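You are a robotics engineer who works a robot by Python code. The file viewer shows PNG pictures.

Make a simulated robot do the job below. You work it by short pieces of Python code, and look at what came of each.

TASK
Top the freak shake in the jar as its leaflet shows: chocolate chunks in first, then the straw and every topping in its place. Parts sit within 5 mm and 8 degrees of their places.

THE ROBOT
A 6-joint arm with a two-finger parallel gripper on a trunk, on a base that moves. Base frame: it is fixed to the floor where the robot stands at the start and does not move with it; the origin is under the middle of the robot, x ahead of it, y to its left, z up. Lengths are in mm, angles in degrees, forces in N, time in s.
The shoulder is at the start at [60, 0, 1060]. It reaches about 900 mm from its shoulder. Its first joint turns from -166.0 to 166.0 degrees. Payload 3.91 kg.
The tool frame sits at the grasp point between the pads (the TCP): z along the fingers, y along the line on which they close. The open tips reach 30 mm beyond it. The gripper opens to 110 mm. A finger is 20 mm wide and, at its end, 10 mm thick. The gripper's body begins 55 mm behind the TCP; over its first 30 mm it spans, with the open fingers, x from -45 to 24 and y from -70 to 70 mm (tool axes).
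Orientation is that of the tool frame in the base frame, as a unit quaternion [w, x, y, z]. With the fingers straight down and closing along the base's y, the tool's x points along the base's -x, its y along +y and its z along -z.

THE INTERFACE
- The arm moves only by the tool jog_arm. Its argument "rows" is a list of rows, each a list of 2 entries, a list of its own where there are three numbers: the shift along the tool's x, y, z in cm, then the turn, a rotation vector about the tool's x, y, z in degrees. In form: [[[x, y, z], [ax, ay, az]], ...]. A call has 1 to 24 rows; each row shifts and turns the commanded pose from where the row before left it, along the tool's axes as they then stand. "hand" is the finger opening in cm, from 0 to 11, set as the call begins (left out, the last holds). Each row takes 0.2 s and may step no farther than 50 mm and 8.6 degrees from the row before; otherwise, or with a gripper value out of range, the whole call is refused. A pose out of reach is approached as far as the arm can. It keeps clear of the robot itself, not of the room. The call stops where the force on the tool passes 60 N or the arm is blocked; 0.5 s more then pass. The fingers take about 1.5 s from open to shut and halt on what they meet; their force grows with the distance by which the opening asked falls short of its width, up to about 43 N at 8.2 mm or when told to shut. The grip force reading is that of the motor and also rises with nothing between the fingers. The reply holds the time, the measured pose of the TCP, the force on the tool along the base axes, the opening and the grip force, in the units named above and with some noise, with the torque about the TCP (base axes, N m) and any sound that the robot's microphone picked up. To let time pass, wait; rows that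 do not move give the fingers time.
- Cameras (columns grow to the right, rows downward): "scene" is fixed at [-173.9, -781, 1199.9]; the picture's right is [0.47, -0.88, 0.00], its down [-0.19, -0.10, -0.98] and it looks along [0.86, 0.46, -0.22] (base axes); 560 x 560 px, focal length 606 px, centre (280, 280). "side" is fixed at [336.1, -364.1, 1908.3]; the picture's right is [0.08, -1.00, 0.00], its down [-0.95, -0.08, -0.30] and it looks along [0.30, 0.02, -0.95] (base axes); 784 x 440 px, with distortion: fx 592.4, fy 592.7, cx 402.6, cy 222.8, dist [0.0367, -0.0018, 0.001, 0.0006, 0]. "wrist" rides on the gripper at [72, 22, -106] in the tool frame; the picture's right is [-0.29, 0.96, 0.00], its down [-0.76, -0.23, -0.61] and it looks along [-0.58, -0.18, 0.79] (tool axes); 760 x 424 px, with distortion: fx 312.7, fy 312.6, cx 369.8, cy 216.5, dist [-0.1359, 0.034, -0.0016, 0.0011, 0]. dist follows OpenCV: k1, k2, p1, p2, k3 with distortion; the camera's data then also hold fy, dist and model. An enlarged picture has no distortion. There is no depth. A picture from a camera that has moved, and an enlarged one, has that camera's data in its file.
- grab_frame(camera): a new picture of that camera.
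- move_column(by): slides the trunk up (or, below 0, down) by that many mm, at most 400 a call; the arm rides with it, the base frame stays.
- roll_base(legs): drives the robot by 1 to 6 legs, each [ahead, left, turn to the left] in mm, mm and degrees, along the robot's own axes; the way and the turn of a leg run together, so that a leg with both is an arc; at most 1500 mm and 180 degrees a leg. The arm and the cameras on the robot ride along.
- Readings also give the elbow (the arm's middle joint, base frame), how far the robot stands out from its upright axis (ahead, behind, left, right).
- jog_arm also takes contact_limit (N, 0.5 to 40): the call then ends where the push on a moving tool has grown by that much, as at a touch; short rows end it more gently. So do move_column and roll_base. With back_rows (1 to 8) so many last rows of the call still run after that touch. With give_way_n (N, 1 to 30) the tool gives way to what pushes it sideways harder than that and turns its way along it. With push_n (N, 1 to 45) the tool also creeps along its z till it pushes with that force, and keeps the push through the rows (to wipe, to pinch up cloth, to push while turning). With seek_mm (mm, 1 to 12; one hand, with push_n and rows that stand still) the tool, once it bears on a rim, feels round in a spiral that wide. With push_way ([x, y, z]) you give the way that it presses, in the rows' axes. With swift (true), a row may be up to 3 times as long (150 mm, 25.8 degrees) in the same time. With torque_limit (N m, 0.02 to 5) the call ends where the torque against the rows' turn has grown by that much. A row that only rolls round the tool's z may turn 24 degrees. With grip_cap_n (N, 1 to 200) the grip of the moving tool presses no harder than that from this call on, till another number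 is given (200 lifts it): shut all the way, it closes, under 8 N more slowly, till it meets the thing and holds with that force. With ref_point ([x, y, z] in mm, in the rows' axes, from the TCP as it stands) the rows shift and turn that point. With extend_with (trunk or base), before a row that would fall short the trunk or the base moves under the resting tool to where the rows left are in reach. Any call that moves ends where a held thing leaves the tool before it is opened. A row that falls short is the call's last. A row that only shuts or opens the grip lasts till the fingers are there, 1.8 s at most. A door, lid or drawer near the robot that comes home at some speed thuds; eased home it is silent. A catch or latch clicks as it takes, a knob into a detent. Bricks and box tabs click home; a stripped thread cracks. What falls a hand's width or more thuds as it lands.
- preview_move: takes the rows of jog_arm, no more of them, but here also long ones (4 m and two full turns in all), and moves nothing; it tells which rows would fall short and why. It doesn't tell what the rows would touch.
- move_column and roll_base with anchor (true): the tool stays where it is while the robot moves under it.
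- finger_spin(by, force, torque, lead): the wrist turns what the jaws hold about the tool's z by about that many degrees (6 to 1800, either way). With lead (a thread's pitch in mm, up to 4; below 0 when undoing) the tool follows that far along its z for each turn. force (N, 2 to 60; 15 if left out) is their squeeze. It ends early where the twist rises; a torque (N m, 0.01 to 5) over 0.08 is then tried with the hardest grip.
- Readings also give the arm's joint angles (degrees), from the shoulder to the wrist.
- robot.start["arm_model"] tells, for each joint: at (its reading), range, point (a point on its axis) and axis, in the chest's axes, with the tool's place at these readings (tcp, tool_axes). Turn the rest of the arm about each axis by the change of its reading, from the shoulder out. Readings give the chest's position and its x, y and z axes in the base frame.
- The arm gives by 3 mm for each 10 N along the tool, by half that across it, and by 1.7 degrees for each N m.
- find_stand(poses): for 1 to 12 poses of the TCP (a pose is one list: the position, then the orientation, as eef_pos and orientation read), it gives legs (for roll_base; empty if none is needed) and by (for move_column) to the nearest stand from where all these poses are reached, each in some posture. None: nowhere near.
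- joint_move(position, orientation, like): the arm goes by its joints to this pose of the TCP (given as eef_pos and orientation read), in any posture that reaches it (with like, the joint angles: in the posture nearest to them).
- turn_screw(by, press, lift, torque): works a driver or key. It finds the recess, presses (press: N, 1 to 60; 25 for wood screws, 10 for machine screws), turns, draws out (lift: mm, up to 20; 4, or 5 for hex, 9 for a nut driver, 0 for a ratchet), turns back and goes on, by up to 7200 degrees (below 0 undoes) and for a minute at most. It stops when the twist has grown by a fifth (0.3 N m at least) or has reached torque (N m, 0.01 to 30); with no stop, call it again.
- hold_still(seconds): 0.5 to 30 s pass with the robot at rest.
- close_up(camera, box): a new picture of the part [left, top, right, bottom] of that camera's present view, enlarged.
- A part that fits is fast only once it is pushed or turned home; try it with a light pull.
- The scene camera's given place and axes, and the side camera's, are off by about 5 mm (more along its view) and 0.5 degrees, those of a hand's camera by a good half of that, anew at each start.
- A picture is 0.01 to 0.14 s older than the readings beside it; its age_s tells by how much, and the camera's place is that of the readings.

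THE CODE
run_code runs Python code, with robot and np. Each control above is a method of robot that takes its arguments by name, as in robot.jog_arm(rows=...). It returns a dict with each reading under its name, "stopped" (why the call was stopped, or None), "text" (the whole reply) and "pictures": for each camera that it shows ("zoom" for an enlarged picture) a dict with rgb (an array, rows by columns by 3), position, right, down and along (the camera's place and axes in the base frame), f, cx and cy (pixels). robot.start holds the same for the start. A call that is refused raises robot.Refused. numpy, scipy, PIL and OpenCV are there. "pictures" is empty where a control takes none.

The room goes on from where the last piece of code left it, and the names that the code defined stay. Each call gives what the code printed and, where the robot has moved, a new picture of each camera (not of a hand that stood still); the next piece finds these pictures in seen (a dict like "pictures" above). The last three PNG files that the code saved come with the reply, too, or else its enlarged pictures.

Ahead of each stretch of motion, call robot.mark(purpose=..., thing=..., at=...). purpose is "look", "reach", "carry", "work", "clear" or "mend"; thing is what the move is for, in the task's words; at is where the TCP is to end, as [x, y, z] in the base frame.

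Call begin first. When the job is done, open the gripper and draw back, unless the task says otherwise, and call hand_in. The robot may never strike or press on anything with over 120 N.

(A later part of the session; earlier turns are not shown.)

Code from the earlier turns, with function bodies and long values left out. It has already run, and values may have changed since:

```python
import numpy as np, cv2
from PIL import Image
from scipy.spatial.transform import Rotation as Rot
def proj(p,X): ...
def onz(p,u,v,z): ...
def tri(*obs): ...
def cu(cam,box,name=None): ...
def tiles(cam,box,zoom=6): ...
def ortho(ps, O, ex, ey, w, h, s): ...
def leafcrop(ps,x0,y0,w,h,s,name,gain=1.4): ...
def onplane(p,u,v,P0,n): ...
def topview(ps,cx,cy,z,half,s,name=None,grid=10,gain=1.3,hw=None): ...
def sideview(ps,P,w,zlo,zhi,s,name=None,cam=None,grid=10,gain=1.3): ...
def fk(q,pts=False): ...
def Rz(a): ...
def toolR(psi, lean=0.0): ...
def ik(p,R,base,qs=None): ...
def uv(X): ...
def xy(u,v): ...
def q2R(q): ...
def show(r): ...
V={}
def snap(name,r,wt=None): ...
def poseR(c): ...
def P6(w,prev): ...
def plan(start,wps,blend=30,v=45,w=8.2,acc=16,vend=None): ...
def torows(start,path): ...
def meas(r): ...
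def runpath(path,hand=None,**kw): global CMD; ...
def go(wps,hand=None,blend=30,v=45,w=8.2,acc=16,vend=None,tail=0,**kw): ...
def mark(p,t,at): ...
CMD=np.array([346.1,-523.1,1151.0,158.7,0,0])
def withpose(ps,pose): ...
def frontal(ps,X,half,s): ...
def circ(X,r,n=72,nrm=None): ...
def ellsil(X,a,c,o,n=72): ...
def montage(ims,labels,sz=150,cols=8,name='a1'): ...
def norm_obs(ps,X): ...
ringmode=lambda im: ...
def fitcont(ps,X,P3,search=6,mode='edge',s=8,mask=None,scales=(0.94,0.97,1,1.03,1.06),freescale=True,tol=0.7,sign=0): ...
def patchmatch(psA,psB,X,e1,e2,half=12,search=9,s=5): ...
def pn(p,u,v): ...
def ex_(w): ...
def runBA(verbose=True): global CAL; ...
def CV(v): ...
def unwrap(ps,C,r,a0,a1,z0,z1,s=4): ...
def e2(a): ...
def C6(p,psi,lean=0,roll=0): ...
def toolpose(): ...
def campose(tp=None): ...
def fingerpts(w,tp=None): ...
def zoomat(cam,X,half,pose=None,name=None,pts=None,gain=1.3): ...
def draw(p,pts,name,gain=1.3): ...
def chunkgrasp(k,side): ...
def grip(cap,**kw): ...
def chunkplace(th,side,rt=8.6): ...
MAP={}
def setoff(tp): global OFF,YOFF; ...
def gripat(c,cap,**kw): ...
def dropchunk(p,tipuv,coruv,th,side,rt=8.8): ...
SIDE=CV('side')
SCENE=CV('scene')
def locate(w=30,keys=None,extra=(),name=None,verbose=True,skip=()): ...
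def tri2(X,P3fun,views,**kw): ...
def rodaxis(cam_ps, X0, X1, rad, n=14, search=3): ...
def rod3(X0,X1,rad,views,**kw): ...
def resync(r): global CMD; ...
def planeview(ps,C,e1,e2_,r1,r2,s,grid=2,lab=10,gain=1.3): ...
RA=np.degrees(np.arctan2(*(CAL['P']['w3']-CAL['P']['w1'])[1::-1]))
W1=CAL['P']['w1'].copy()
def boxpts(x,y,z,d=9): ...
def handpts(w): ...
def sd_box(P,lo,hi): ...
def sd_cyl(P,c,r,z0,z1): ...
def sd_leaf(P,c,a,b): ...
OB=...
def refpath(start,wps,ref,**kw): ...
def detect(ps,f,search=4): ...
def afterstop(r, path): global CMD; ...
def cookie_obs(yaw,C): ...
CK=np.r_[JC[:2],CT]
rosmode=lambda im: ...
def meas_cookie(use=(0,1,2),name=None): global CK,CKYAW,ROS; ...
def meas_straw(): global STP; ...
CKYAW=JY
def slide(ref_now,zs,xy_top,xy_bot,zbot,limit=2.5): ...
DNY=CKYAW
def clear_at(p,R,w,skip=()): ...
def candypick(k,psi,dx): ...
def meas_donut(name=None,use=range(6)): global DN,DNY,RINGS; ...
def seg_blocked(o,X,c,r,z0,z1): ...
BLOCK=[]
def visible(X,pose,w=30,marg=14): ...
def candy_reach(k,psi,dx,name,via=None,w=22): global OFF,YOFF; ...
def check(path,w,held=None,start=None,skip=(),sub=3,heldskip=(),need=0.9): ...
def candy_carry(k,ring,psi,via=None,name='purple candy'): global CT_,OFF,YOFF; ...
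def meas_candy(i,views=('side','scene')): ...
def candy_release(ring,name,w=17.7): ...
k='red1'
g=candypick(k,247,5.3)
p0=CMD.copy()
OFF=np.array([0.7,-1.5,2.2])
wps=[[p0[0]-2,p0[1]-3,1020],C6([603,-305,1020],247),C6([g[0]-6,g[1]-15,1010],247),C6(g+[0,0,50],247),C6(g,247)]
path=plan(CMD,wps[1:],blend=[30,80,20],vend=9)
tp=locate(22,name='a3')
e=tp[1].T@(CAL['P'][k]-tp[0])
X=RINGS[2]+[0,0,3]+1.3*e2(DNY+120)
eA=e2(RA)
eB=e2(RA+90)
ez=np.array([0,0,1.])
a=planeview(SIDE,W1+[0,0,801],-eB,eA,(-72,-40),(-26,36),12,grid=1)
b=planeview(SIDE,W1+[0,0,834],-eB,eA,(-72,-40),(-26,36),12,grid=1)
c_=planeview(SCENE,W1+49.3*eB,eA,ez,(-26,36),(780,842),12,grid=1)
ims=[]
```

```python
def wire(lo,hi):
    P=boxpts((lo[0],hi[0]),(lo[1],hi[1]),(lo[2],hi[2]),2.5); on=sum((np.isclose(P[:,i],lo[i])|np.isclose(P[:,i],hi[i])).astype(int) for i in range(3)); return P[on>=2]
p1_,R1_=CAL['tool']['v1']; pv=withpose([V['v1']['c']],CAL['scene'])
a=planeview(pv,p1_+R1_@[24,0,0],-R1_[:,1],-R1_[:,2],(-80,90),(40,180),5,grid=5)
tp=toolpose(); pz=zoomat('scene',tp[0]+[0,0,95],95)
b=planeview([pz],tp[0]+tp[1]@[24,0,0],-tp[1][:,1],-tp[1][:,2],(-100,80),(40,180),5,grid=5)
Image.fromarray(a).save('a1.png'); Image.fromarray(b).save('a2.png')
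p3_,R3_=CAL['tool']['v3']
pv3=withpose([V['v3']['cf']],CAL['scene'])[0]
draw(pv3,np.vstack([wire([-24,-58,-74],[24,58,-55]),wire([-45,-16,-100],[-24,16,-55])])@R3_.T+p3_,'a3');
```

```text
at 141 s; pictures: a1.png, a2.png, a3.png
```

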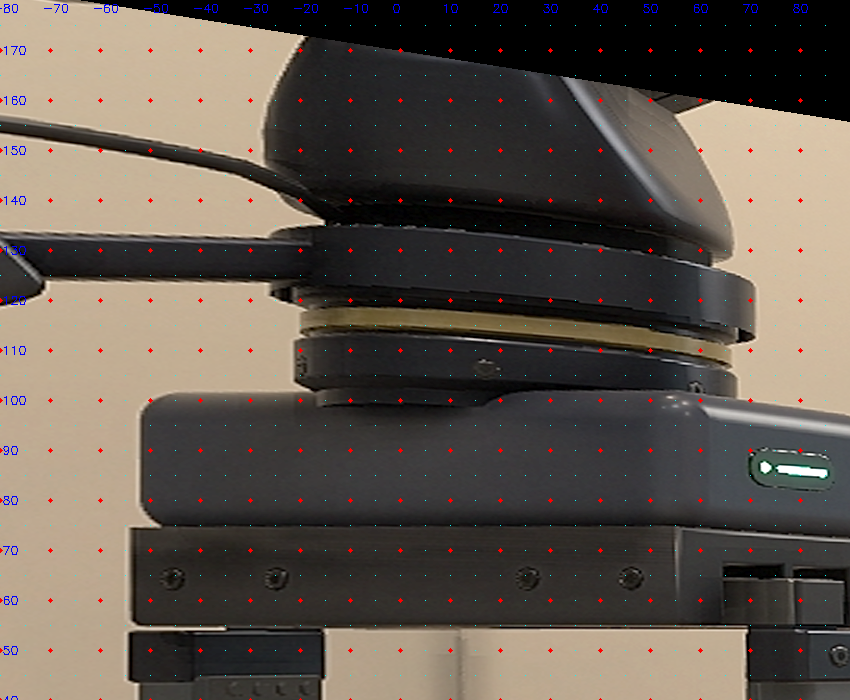

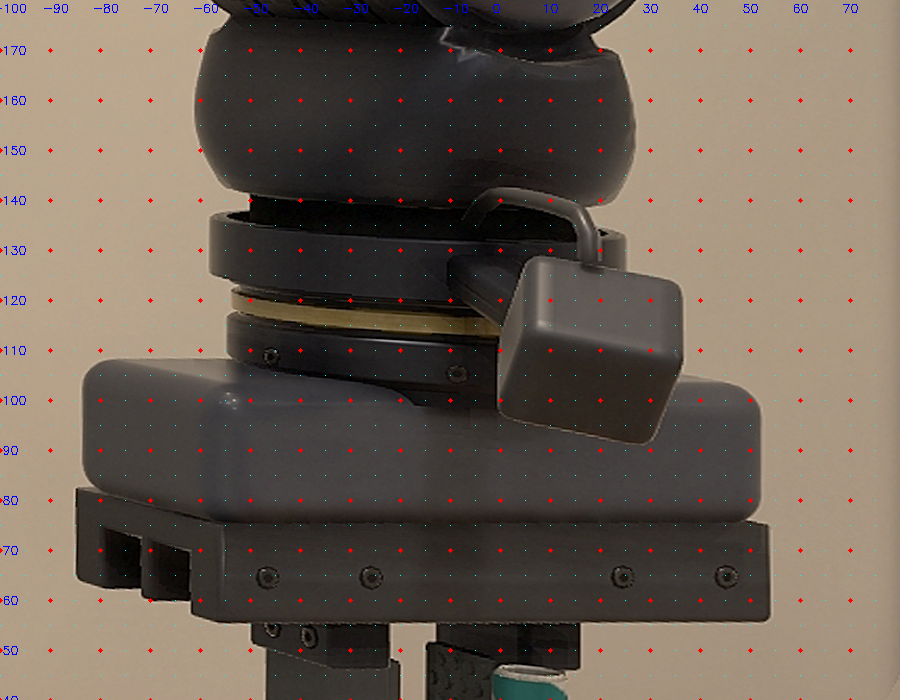

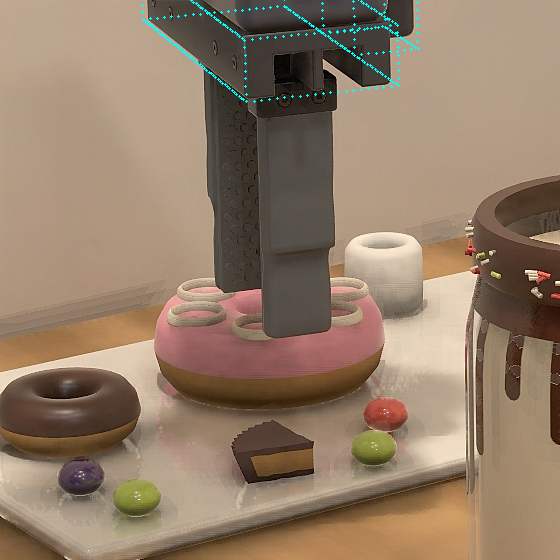

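```python
BODY=np.vstack([boxpts((-24.5,24.5),(-55.5,55.5),(-102,-55),3),boxpts((-45.5,-24),(-22,22),(-110,-55),4),boxpts((-42,42),(-42,42),(-240,-102),12),boxpts((58,108),(-2,52),(-148,-95),8)])
CUPA=[6.3,74.3,142.3]
def cup_obs(C,nrm):
    nrm=np.array(nrm)/np.linalg.norm(nrm)
    def f(P):
        Q=P-C; ax=Q@nrm; rad=np.linalg.norm(Q-ax[:,None]*nrm,axis=1); q=np.c_[rad-24.2,np.abs(ax)-5.6]
        return np.linalg.norm(np.maximum(q,0),axis=1)+np.minimum(q.max(1),0)
    return f
nC=eB*np.cos(np.radians(5.7))+ez*np.sin(np.radians(5.7))
CUPC=[W1+a*eA+55.55*eB+[0,0,808.4] for a in CUPA]
for i in range(3): OB['cup%d'%i]=cup_obs(CUPC[i],nC)
OB['rack']=lambda P:np.minimum(sd_box((P-W1)@Rz(RA),[-35,-17,780],[175,17,809]),sd_box((P-W1)@Rz(RA),[-35,17,780],[175,70,800]))
CUP_Z=36.3
def cupgrasp(i,roll=-6.5):
    R=poseR([0,0,0,RA+180,0,roll]); return CUPC[i]-R@[0,0,CUP_Z],R
g,Rg=cupgrasp(0,-7); print(g)
p0=CMD.copy(); OFF=np.array([0.3,-1.3,1.6]); YOFF=0.2
wps=[[p0[0]+1,p0[1]+3,1020],C6([612,-245,1020],228),C6([580,-340,1015],185,0,-4),C6(g-Rg[:,2]*140,RA+180,0,-7),C6(g-Rg[:,2]*45,RA+180,0,-7)]
path=plan(CMD,wps,blend=[18,35,40,40],vend=9); check(path[2:],26,start=path[1]); print(path[1]-p0); check(plan(path[-1],[C6(g,RA+180,0,-7)]),26,start=path[-1])
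r=runpath(path[:2])
mark('reach','chocolate cup',g)
path=plan(CMD,wps[1:],blend=[35,40,40],vend=9); check(path,26)
r=runpath(path,hand=26)
tp=locate(26,name='a3'); setoff(tp); print('cup in tool',tp[1].T@(CUPC[0]-tp[0]))
def cupring(C,R,y,r_,n=36): a=np.linspace(0,2*np.pi,n,endpoint=False); return C+np.c_[r_*np.cos(a),np.full(n,y),r_*np.sin(a)]@R.T
Rc=poseR([0,0,0,RA+180,0,-5.7])
zoomat('wrist',CUPC[0],35,name='a1',pts=np.vstack([cupring(CUPC[0],Rc,5.55,24.2),cupring(CUPC[0],Rc,-5.55,20.2)]));
zoomat('scene',CUPC[0]+[0,0,60],100,name='a2',pts=np.vstack([cupring(CUPC[0],Rc,5.55,24.2),cupring(CUPC[0],Rc,-5.55,20.2)]));
```

```text
[ 600.16 -398.17  844.43]
rows 15 joint margin 43 {('hand', 'straw'): (5.9, 1), ('hand', 'w1'): (18.2, 14), ('hand', 'cookie'): (17.5, 14)}
[-6.66  4.28 32.97 -2.69  0.    0.  ]
rows 3 joint margin 49 {('hand', 'w1'): (11.5, 1), ('hand', 'cookie'): (5.1, 2), ('hand', 'cup0'): (6.9, 2), ('hand', 'rack'): (11.9, 2)}
t 141.9 rows 2 cmd [ 660.19 -253.23 1017.66  244.96    0.      0.  ] err [ 0.81 -1.07  2.74] [-0.13 -0.22 -0.03] F [0.2, 0.1, 0.0] T [-0.02, 0.03, 0.01] grip 17.6 0.1 stop None []
rows 16 joint margin 43 {('hand', 'straw'): (5.1, 2), ('hand', 'w1'): (18.2, 15), ('hand', 'cookie'): (17.5, 15)}
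t 145.6 rows 16 cmd [ 597.93 -402.    887.49  159.15    0.     -7.  ] err [ 0.57 -1.3   2.01] [ 0.22 -0.03 -0.03] F [-0.7, 0.1, -1.3] T [-0.03, 0.01, 0.0] grip 25.6 0.0 stop None []
locate n 4 d [ 0.68 -0.04 -0.27  0.24 -0.05 -0.3 ] sd [0.24 0.22 0.21 0.1  0.17 0.12] res {'w1': 0.09, 'bush': 0.12, 'ros2': 0.3, 'ros0': 0.42}
OFF [ 0.98 -1.34  1.33] -0.1
cup in tool [ 0.65 -0.52 81.01]
at 146 s; pictures: scene, wrist, side, a3.png, a1.png, a2.png
```

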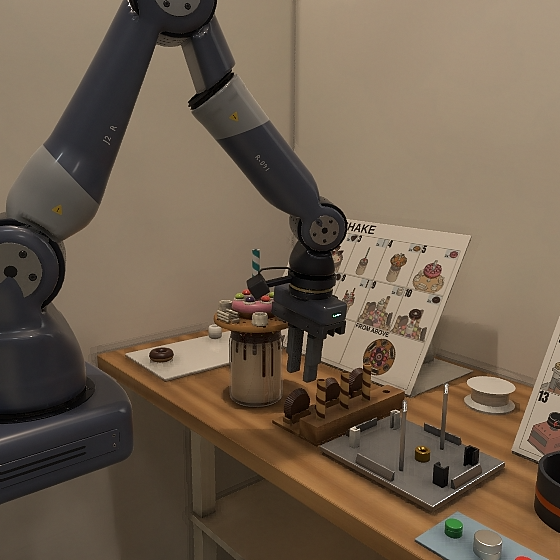

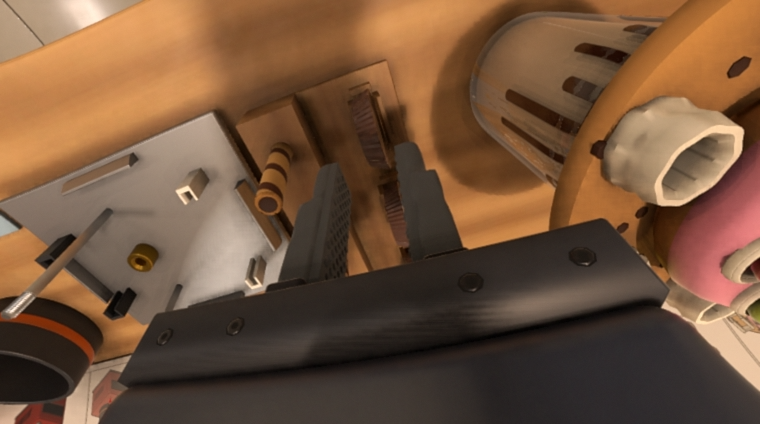

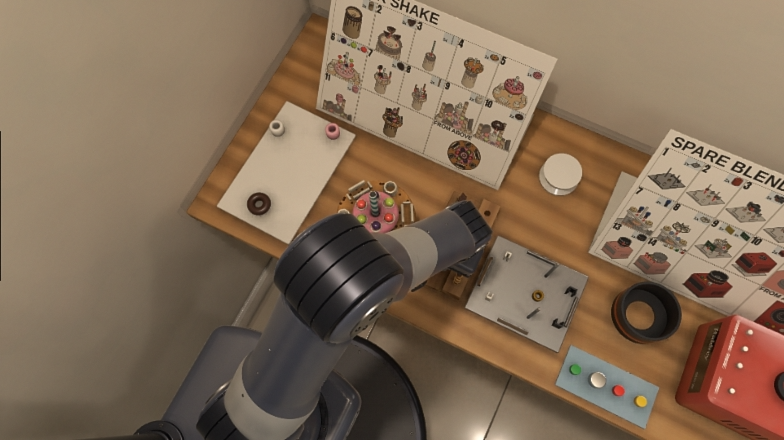

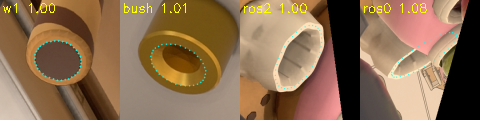

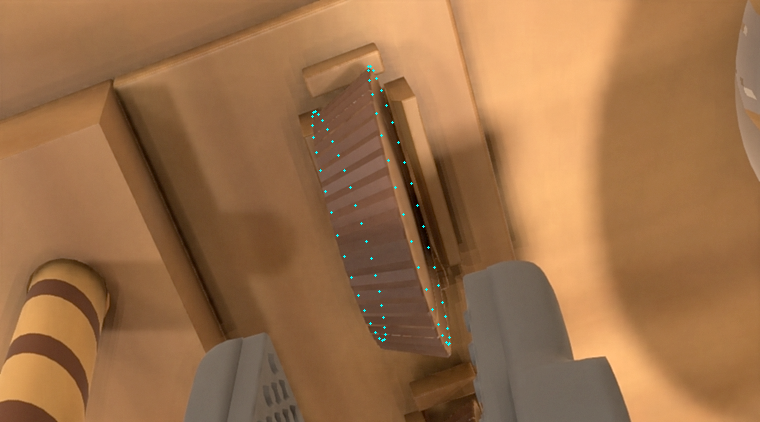

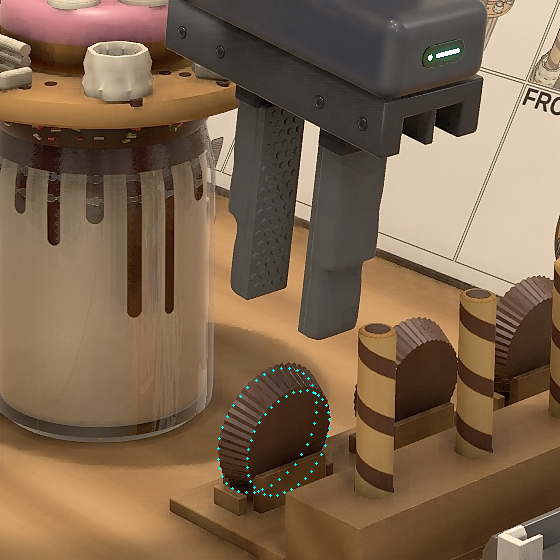

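```python
CUPC=[W1+a*eA+55.5*eB+[0,0,809.5] for a in CUPA]; CUP_Z=35.5
g,Rg=cupgrasp(0,-7)
path=plan(CMD,[C6(g,RA+180,0,-7)],acc=8); check(path,26)
r=runpath(path)
tp=locate(26,skip=('ros0','ros1','ros2')); setoff(tp); cup_t=tp[1].T@(CUPC[0]-tp[0]); print('cup in tool',cup_t)
zoomat('wrist',CUPC[0],35,name='a1',pts=np.vstack([cupring(CUPC[0],Rc,5.55,24.9),cupring(CUPC[0],Rc,-5.55,20.2)]));
assert abs(cup_t[1])<1.5 and np.linalg.norm(r['force'])<3
r=grip(15)
tp=toolpose(); cup_t[1]=0; C=tp[0]+tp[1]@cup_t
zoomat('wrist',CUPC[0],35,name='a2',pts=np.vstack([cupring(C,tp[1],5.55,24.9),cupring(C,tp[1],-5.55,20.2)]));
zoomat('scene',CUPC[0]+[0,0,60],100,name='a3');
```

```text
rows 5 joint margin 49 {('hand', 'w1'): (11.6, 4), ('hand', 'cookie'): (5.0, 4), ('hand', 'cup0'): (6.9, 3), ('hand', 'rack'): (12.2, 4)}
t 146.8 rows 5 cmd [ 599.2  -396.79  843.4   159.44    0.     -7.  ] err [ 0.   -1.11  0.7 ] [ 0.24  0.07 -0.21] F [0.5, -0.6, -0.3] T [0.0, 0.01, 0.07] grip 25.6 0.1 stop None []
locate n 2 d [-0.74  0.05 -0.72  0.12  0.   -0.15] sd [0.56 0.92 0.9  0.13 0.2  0.17] res {'w1': 0.04, 'bush': 0.07}
OFF [ 0.24 -1.29  0.61] -0.25
cup in tool [-0.73  0.24 34.81]
t 148.6 rows 1 cmd [ 599.2  -396.79  843.4   159.44    0.     -7.  ] err [-0.1  -0.61  1.9 ] [ 0.1  -0.03  0.01] F [0.9, 1.9, 1.9] T [0.06, -0.04, 0.01] grip 10.4 21.9 stop None [('mean force', [0.07, 0.44, 0.27])]
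at 149 s; pictures: scene, wrist, side, a1.png, a2.png, a3.png
```

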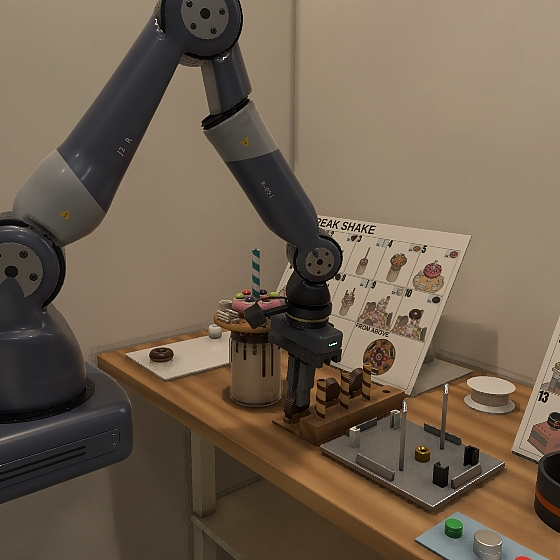

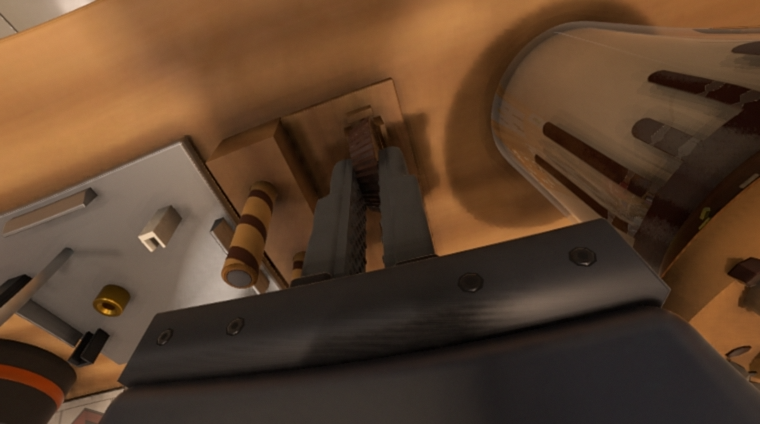

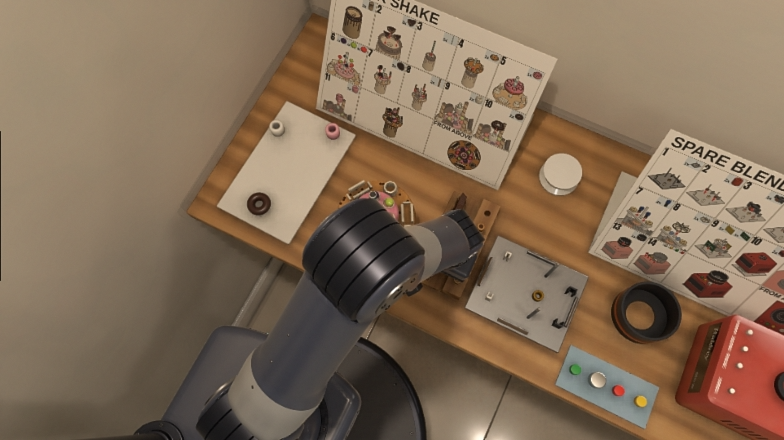

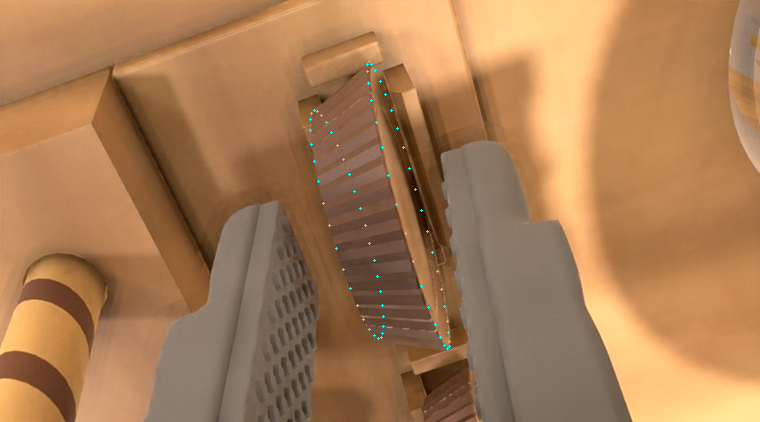

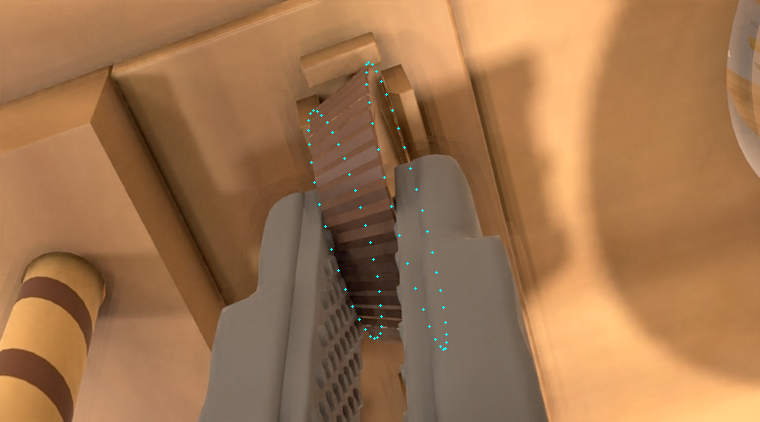

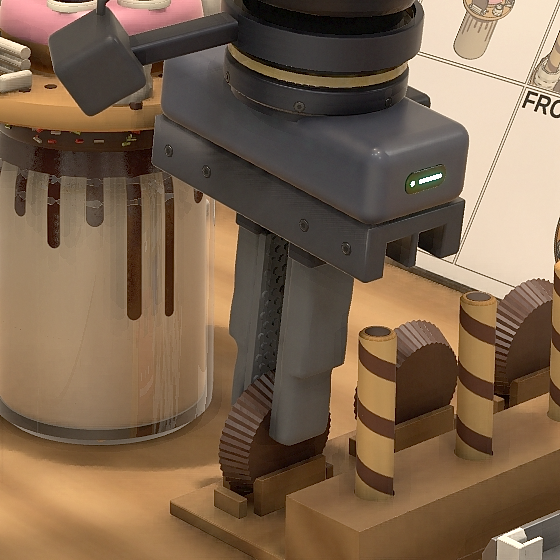

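```python
def cup_points(ct): return np.vstack([cupring(ct,np.eye(3),5.5,24.9,72),cupring(ct,np.eye(3),-5.5,20.2,72)])
def slotpose(th,ct,h,dr=0.,dt=0.):
    R=toolR(th+90); return CK+(55+dr)*e2(th)+dt*e2(th+90)+[0,0,24.9+h]-R@ct
def cup_carry(i,th,psi,mids,off,blend):
    global OFF,YOFF
    tp=toolpose(); p0=CMD.copy(); OB.pop('cup%d'%i,None)
    OFF=np.array(off); YOFF=-0.1 if psi>p0[3] else 0.25
    t=slotpose(th,cup_t,19)
    up=p0[:3]-tp[1][:,2]*mids[0]
    wps=[[*up,p0[3],0,p0[5]]]+[C6(m[:3],m[3],0,m[4]) for m in mids[1:]]+[C6([t[0],t[1],1042],psi),C6(t,psi)]
    path=plan(CMD,wps,blend=blend,acc=12,vend=6)
    check(path,10.5,cup_points(cup_t),heldskip=('rack','tray'))
    mark('carry','chocolate cup',slotpose(th,cup_t,0.3))
    return runpath(path)
TH_S=[CKYAW+270,CKYAW+150,CKYAW+30]
r=cup_carry(0,TH_S[0],TH_S[0]+90,[150,(585,-350,1042,200,-1)],[0.45,-1.7,1.5],[40,40,18])
def cup_view(th,keys=None,skip=()):
    tp=locate(10.5,name='a3',keys=keys,skip=skip); setoff(tp); C=tp[0]+tp[1]@cup_t
    d=C-(CK+55*e2(th)); print('cup: radial',round(d@e2(th),2),'tangent',round(d@e2(th+90),2),'bottom h',round(d[2]-24.9,2),'tool tilt',Rot.from_matrix(toolR(th+90).T@tp[1]).as_rotvec(degrees=True))
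    S=CK+[0,0,12]; rails=np.vstack([S+rr*e2(th)+tt*e2(th+90) for rr in(44.4,49,61,65.6) for tt in np.linspace(-16.2,16.2,7)])
    pts=np.vstack([cupring(C,tp[1],5.5,24.9),cupring(C,tp[1],-5.5,20.2),rails])
    pw=zoomat('wrist',C-[0,0,12],28,campose(tp),name='a1',pts=pts); pc=zoomat('scene',C-[0,0,12],40,name='a2',pts=pts)
    return tp,pw,pc
tp,pw,pc=cup_view(TH_S[0])
```

```text
rows 20 joint margin 41 {('hand', 'w1'): (18.9, 1), ('hand', 'cookie'): (5.5, 0), ('hand', 'donut'): (19.5, 19), ('hand', 'rack'): (16.2, 0), ('held', 'cookie'): (4.7, 19), ('held', 'donut'): (9.9, 19), ('held', 'c4'): (18.5, 18), ('held', 'cup1'): (18.7, 0)}
t 153.3 rows 20 cmd [ 603.41 -266.16 1002.8   247.21    0.      0.  ] err [ 1.39 -1.04  2.3 ] [-0.19 -0.13  0.2 ] F [0.0, -0.6, -0.4] T [0.02, 0.03, -0.01] grip 10.4 22.0 stop None []
locate n 11 d [0.07 0.2  0.83 0.07 0.11 0.12] sd [0.24 0.23 0.51 0.06 0.07 0.04] res {'P1': 0.12, 'P6': 0.01, 'P7': 0.02, 'P10': 0.08, 'P11': 0.11, 'P12': 0.05, 'P13': 0.06, 'P14': 0.02, 'P15': 0.01, 'ros2': 0.07, 'ros0': 0.06}
OFF [ 0.52 -1.5   2.33] 0.02
cup: radial 0.1 tangent -0.23 bottom h 19.83 tool tilt [-0.13 -0.02 -0.12]
at 153 s; pictures: scene, wrist, side, a3.png, a1.png, a2.png
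```

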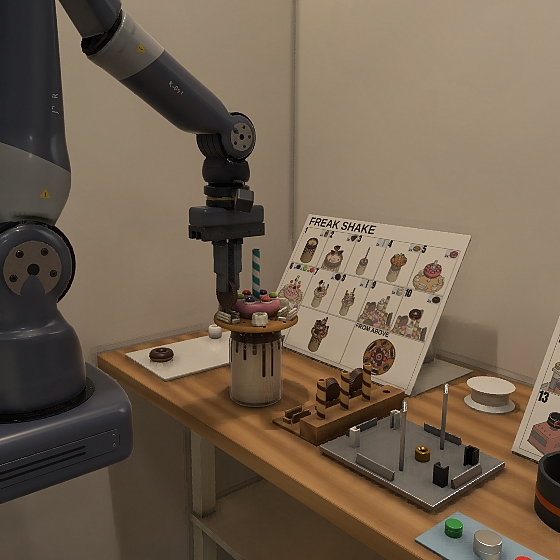

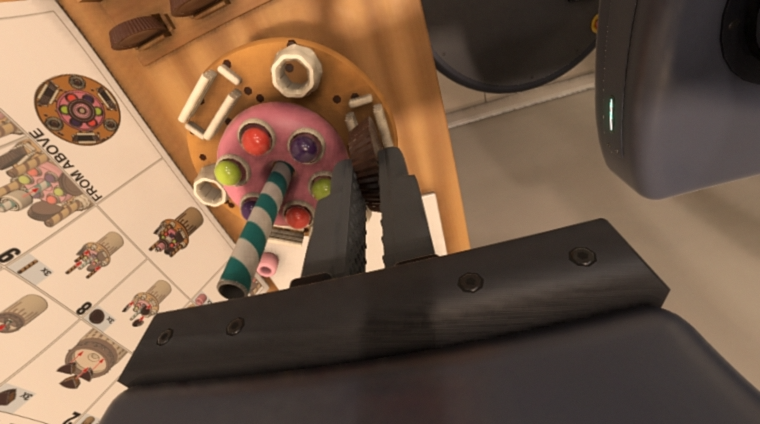

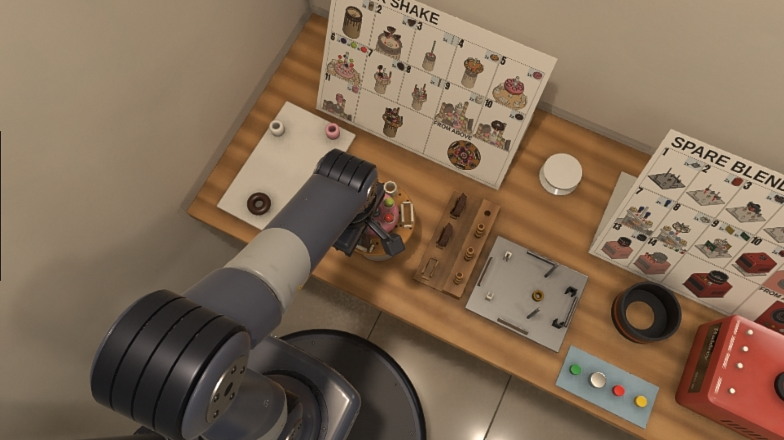

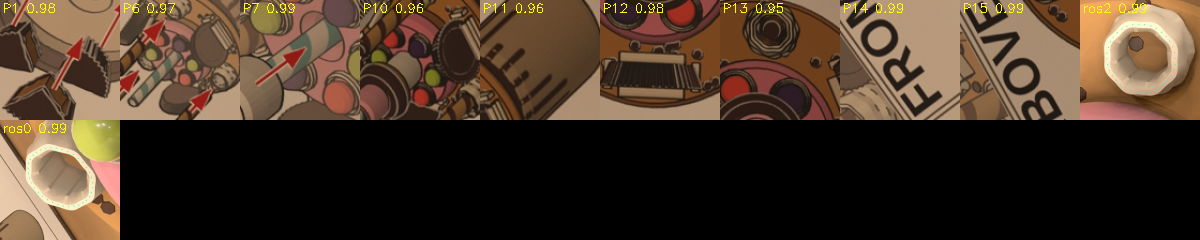

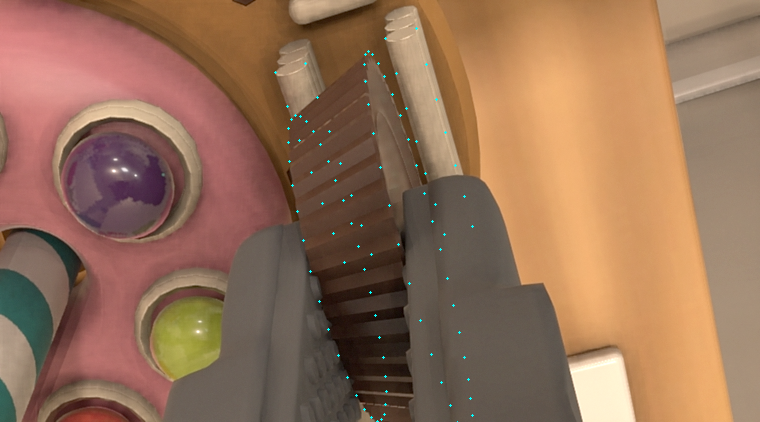

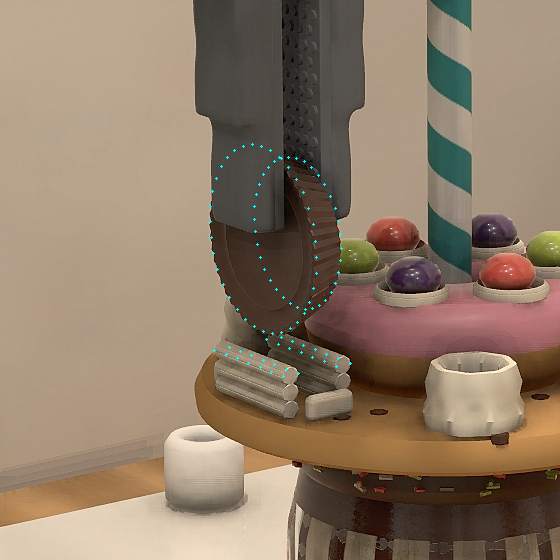

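```python
def cup_insert(th,dxy=(0,0)):
    tp=toolpose(); C=tp[0]+tp[1]@cup_t; h0=C[2]-24.9-CK[2]; path=[]
    for j,h in enumerate([17,14.5,13,11.5,10,8.5,6.5,4.2,2.2,0.9]):
        k=CMD.copy(); k[2]+=h-h0; k[:2]+=np.array(dxy)[:2]; path.append(k)
    r=runpath(path,contact_limit=2.0); afterstop(r,path); return r
r=cup_insert(TH_S[0])
tp,pw,pc=cup_view(TH_S[0])
```

```text
t 155.7 rows 10 cmd [ 603.41 -266.16  983.87  247.21    0.      0.  ] err [ 2.39 -0.14  3.13] [-0.06  0.1  -0.05] F [-0.3, 0.8, 1.3] T [0.05, -0.03, 0.03] grip 10.4 21.9 stop None []
locate n 9 d [-0.    0.87  0.33  0.14  0.17 -0.08] sd [0.28 0.22 0.55 0.06 0.07 0.04] res {'P1': 0.1, 'P6': 0.03, 'P10': 0.1, 'P12': 0.07, 'P13': 0.05, 'P14': 0.01, 'P15': 0.04, 'ros2': 0.07, 'ros0': 0.05}
OFF [ 0.52 -0.62  2.65] -0.07
cup: radial 0.49 tangent -1.06 bottom h 1.23 tool tilt [-0.21 -0.07 -0.03]
at 156 s; pictures: scene, wrist, side, a3.png, a1.png, a2.png
```

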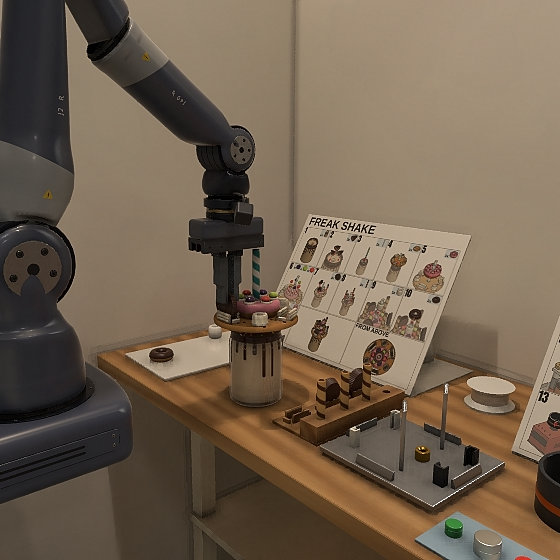

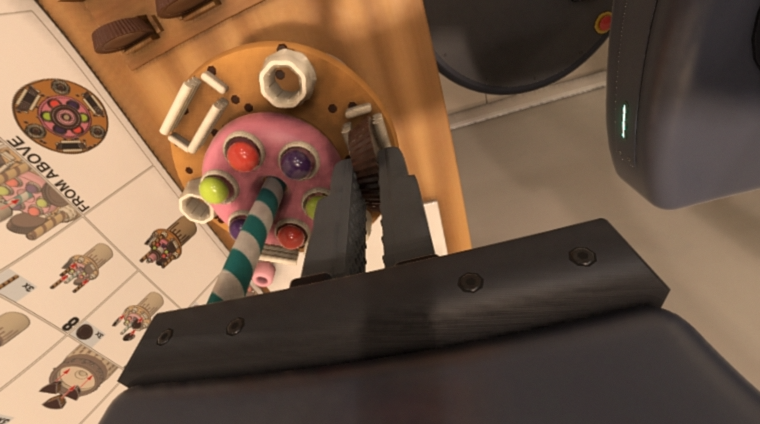

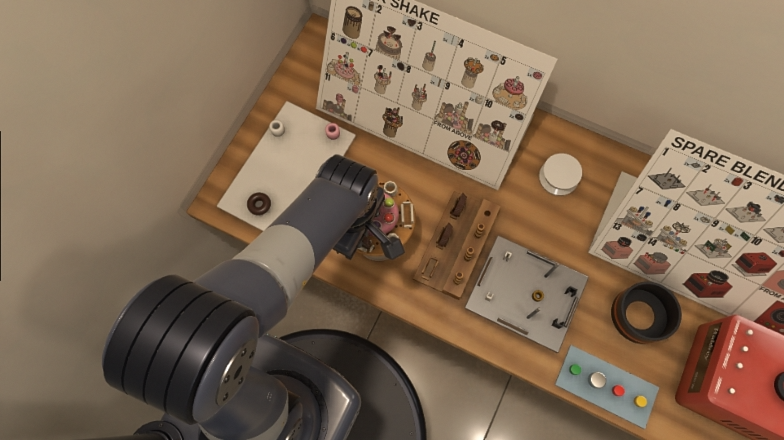

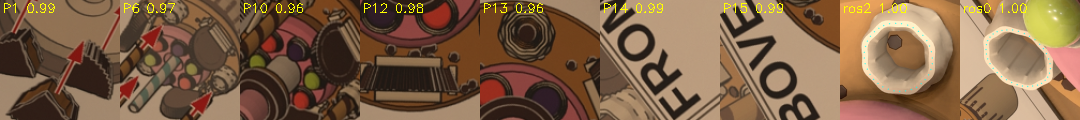

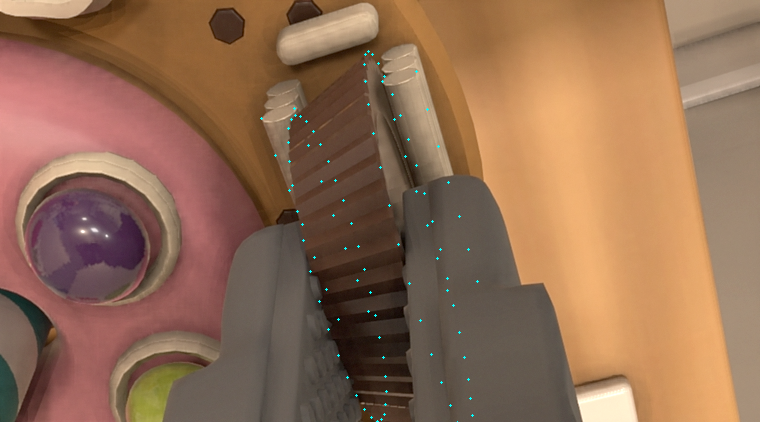

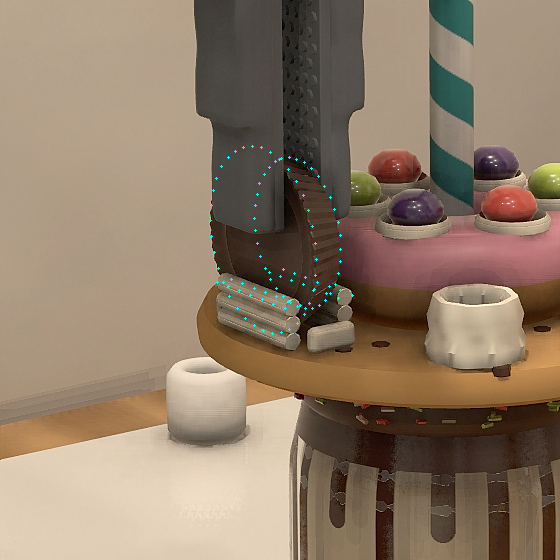

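```python
def cup_release(th,i):
    mark('clear','chocolate cup',CMD[:3]+[0,0,45])
    r=runpath([CMD.copy()],hand=20)
    C=CK+54*e2(th)+[0,0,24.9]; OB['pc%d'%i]=cup_obs(C,e2(th)); BLOCK.append((C,18,CK[2],CK[2]+50))
    zoomat('scene',C,40,name='b1')
def cup_reach(i,mids,blend,off,roll=-6):
    global OFF,YOFF,cup_t
    g,Rg=cupgrasp(i,roll); p0=CMD.copy(); OFF=np.array(off); YOFF=0.15 if p0[3]>RA+180 else -0.15
    wps=[[p0[0],p0[1],1035]]+[C6(m[:3],m[3],0,m[4]) for m in mids]+[C6(g-Rg[:,2]*150,RA+180,0,roll),C6(g,RA+180,0,roll)]
    path=plan(CMD,wps,blend=blend,vend=7); check(path,20.5)
    mark('reach','chocolate cup',g)
    r=runpath(path)
    tp=locate(20,skip=('ros0','ros1','ros2'),name='a3'); setoff(tp); cup_t=tp[1].T@(CUPC[i]-tp[0]); print('cup in tool',cup_t)
    zoomat('wrist',CUPC[i],35,name='a1',pts=np.vstack([cupring(CUPC[i],Rc,5.55,24.9),cupring(CUPC[i],Rc,-5.55,20.2)]));
    return r
cup_release(TH_S[0],0)
r=cup_reach(1,[(590,-330,1038,215,-1)],[20,40,50],[0.3,-1.2,1.0])
```

```text
t 156.4 rows 1 cmd [ 603.41 -266.16  983.87  247.21    0.      0.  ] err [ 2.29 -0.14  2.63] [-0.06  0.1  -0.05] F [-0.8, 0.3, -0.8] T [-0.01, 0.0, -0.01] grip 20.2 0.1 stop None [('mean force', [0.43, -0.24, 0.09])]
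rows 19 joint margin 41 {('hand', 'straw'): (9.4, 0), ('hand', 'w2'): (19.2, 18), ('hand', 'w3'): (19.9, 18), ('hand', 'cookie'): (9.6, 18), ('hand', 'donut'): (3.9, 0), ('hand', 'c4'): (4.8, 0), ('hand', 'c5'): (6.7, 0), ('hand', 'cup1'): (4.6, 18), ('hand', 'rack'): (12.9, 18), ('hand', 'pc0'): (3.3, 0)}
t 160.4 rows 19 cmd [ 663.73 -420.33  843.81  159.2     0.     -6.  ] err [ 1.07 -1.07  0.89] [ 0.28 -0.1  -0.2 ] F [0.2, -0.1, 0.0] T [-0.01, 0.0, -0.04] grip 20.2 0.1 stop None []
locate n 3 d [ 0.48 -0.07 -0.6   0.12 -0.03 -0.23] sd [0.23 0.49 0.58 0.13 0.18 0.13] res {'w1': 0.04, 'w2': 0.09, 'bush': 0.1}
OFF [ 0.78 -1.27  0.4 ] -0.08
cup in tool [ 0.48 -0.11 34.89]
at 160 s; pictures: scene, wrist, side, b1.png, a3.png, a1.png
```

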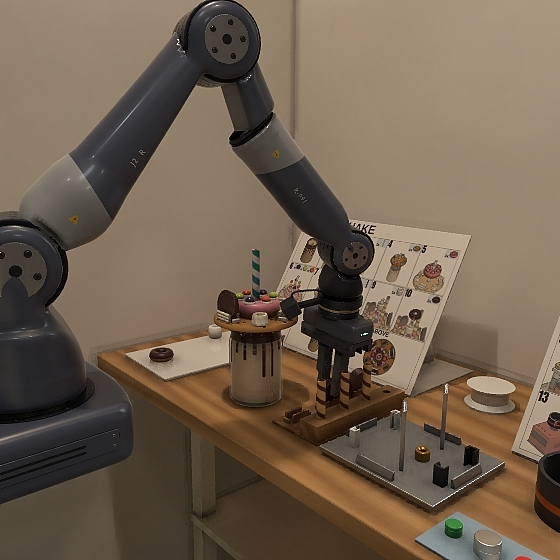

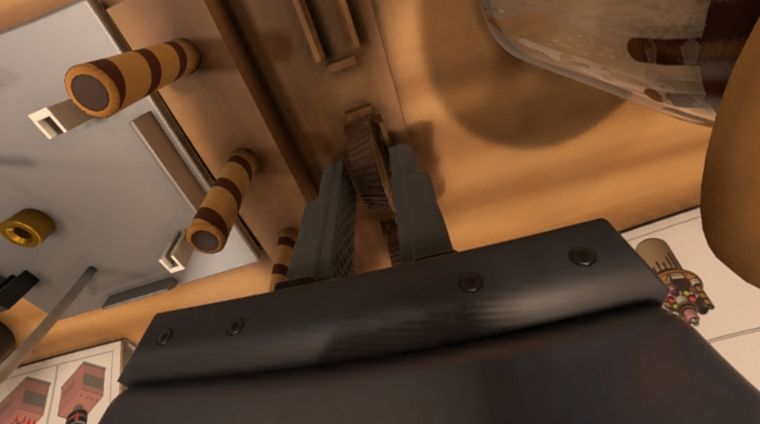

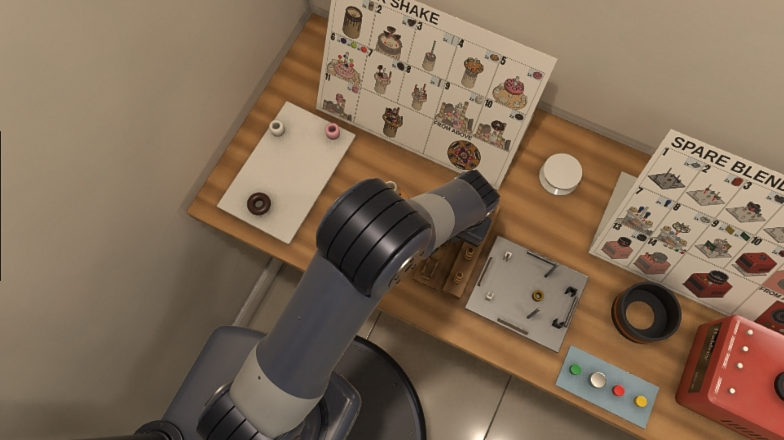

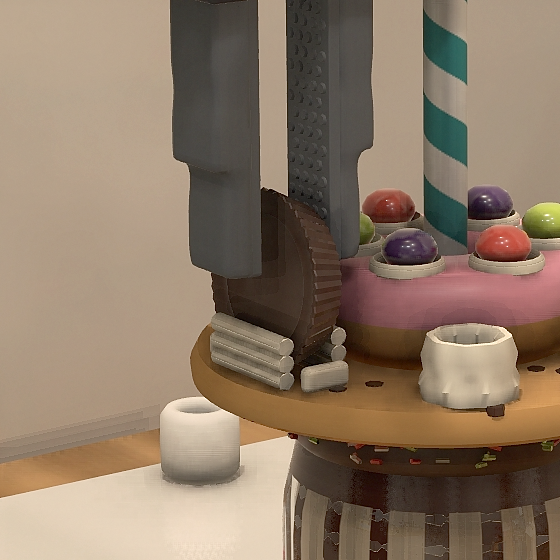

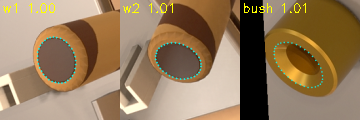

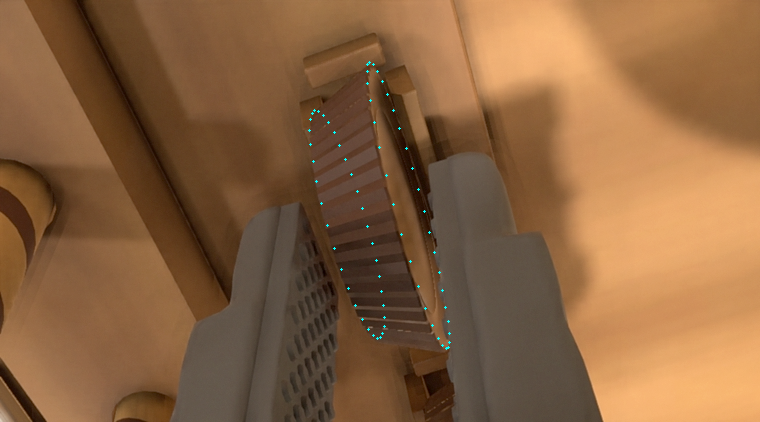

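```python
assert abs(cup_t[1])<1.5 and np.linalg.norm(r['force'])<3
r=grip(15); cup_t[1]=0
assert 9<r['grip_width']<12
r=cup_carry(1,TH_S[1],TH_S[1]+90,[160,(722,-335,1042,140,-1)],[0.4,-1.9,1.7],[40,40,18])
tp,pw,pc=cup_view(TH_S[1])
```

```text
t 161.6 rows 1 cmd [ 663.73 -420.33  843.81  159.2     0.     -6.  ] err [ 2.27 -0.37  1.99] [ 0.27 -0.11 -0.08] F [0.0, 1.0, 1.8] T [0.04, -0.05, 0.01] grip 10.3 16.5 stop None [('mean force', [0.08, -0.03, 0.36])]
rows 14 joint margin 47 {('hand', 'cookie'): (10.2, 0), ('hand', 'donut'): (19.6, 13), ('hand', 'rack'): (17.1, 0), ('held', 'cookie'): (4.7, 13), ('held', 'donut'): (9.8, 13), ('held', 'c2'): (17.6, 13), ('held', 'c3'): (19.0, 13), ('held', 'cup2'): (19.3, 0)}
t 164.8 rows 14 cmd [ 698.56 -253.88 1002.68  126.86    0.      0.  ] err [ 0.74 -1.22  1.72] [ 0.21  0.15 -0.09] F [1.2, 0.7, -0.4] T [0.01, 0.02, 0.0] grip 10.3 17.1 stop None []
locate n 9 d [-0.05  0.68 -0.86  0.13 -0.01 -0.32] sd [0.27 0.24 0.25 0.08 0.07 0.05] res {'w1': 0.07, 'P4': 0.22, 'P9': 0.08, 'P10': 0.11, 'P11': 0.09, 'P16': 0.02, 'P17': 0.07, 'ros1': 0.13, 'ros2': 0.08}
OFF [ 0.35 -1.22  0.84] -0.07
cup: radial 0.42 tangent 0.63 bottom h 18.14 tool tilt [-0.08  0.1   0.32]
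at 165 s; pictures: scene, wrist, side, a3.png, a1.png, a2.png
```

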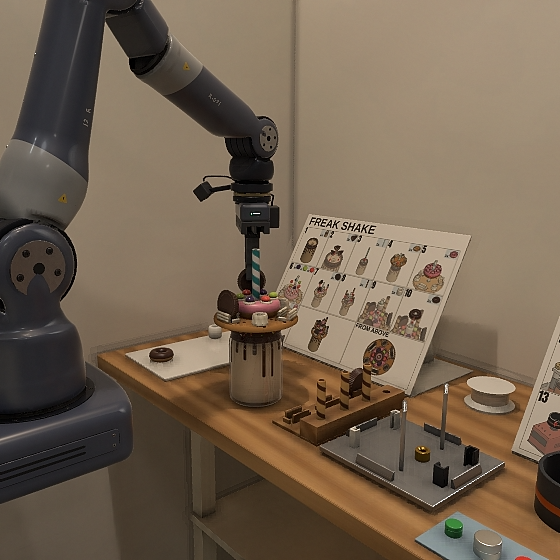

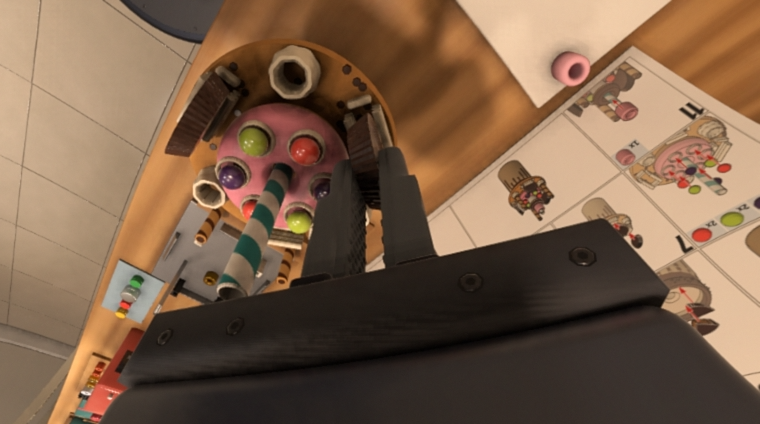

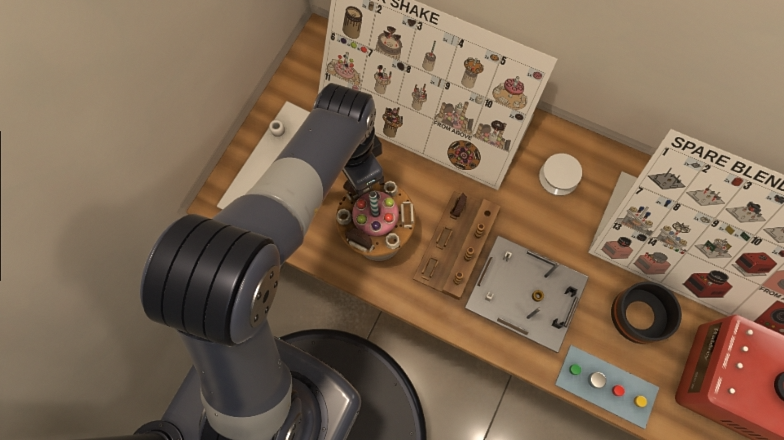

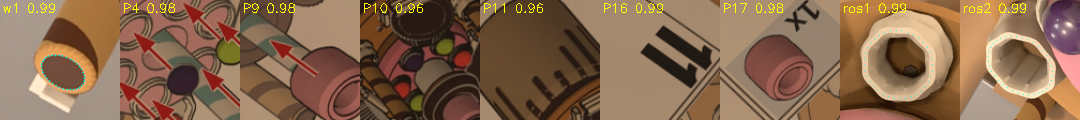

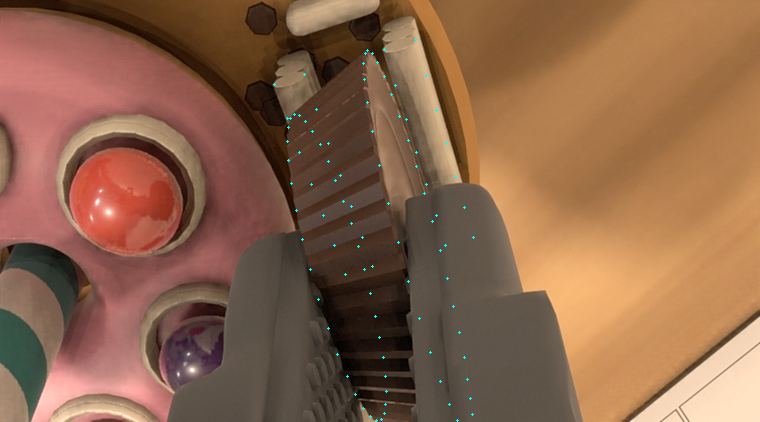

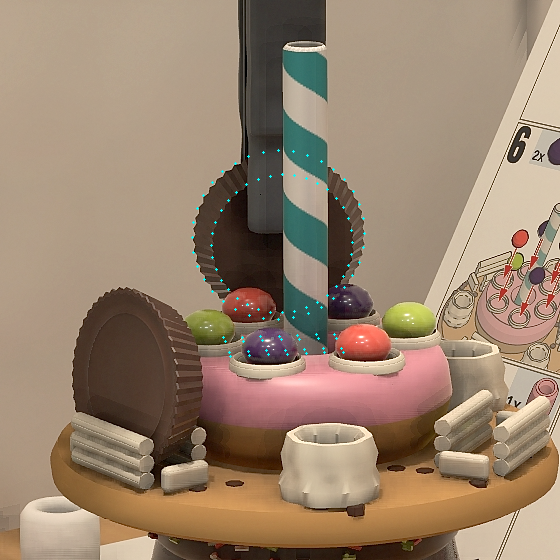

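```python
r=cup_insert(TH_S[1],(-0.45,-0.6))
tp,pw,pc=cup_view(TH_S[1])
```

```text
t 167.1 rows 10 cmd [ 698.11 -254.48  985.44  126.86    0.      0.  ] err [ 0.39 -1.12  1.66] [ 0.15  0.05 -0.09] F [0.0, -0.2, 0.0] T [-0.01, 0.01, 0.02] grip 10.3 17.2 stop None []
locate n 9 d [ 0.1   0.27  0.93  0.11 -0.06 -0.  ] sd [0.25 0.22 0.24 0.08 0.07 0.05] res {'w1': 0.06, 'P4': 0.22, 'P9': 0.09, 'P10': 0.08, 'P11': 0.08, 'P16': 0.04, 'P17': 0.06, 'ros1': 0.1, 'ros2': 0.09}
OFF [ 0.45 -0.94  1.77] -0.07
cup: radial -0.03 tangent 0.56 bottom h 1.83 tool tilt [-0.12  0.05  0.32]
at 167 s; pictures: scene, wrist, side, a3.png, a1.png, a2.png
```

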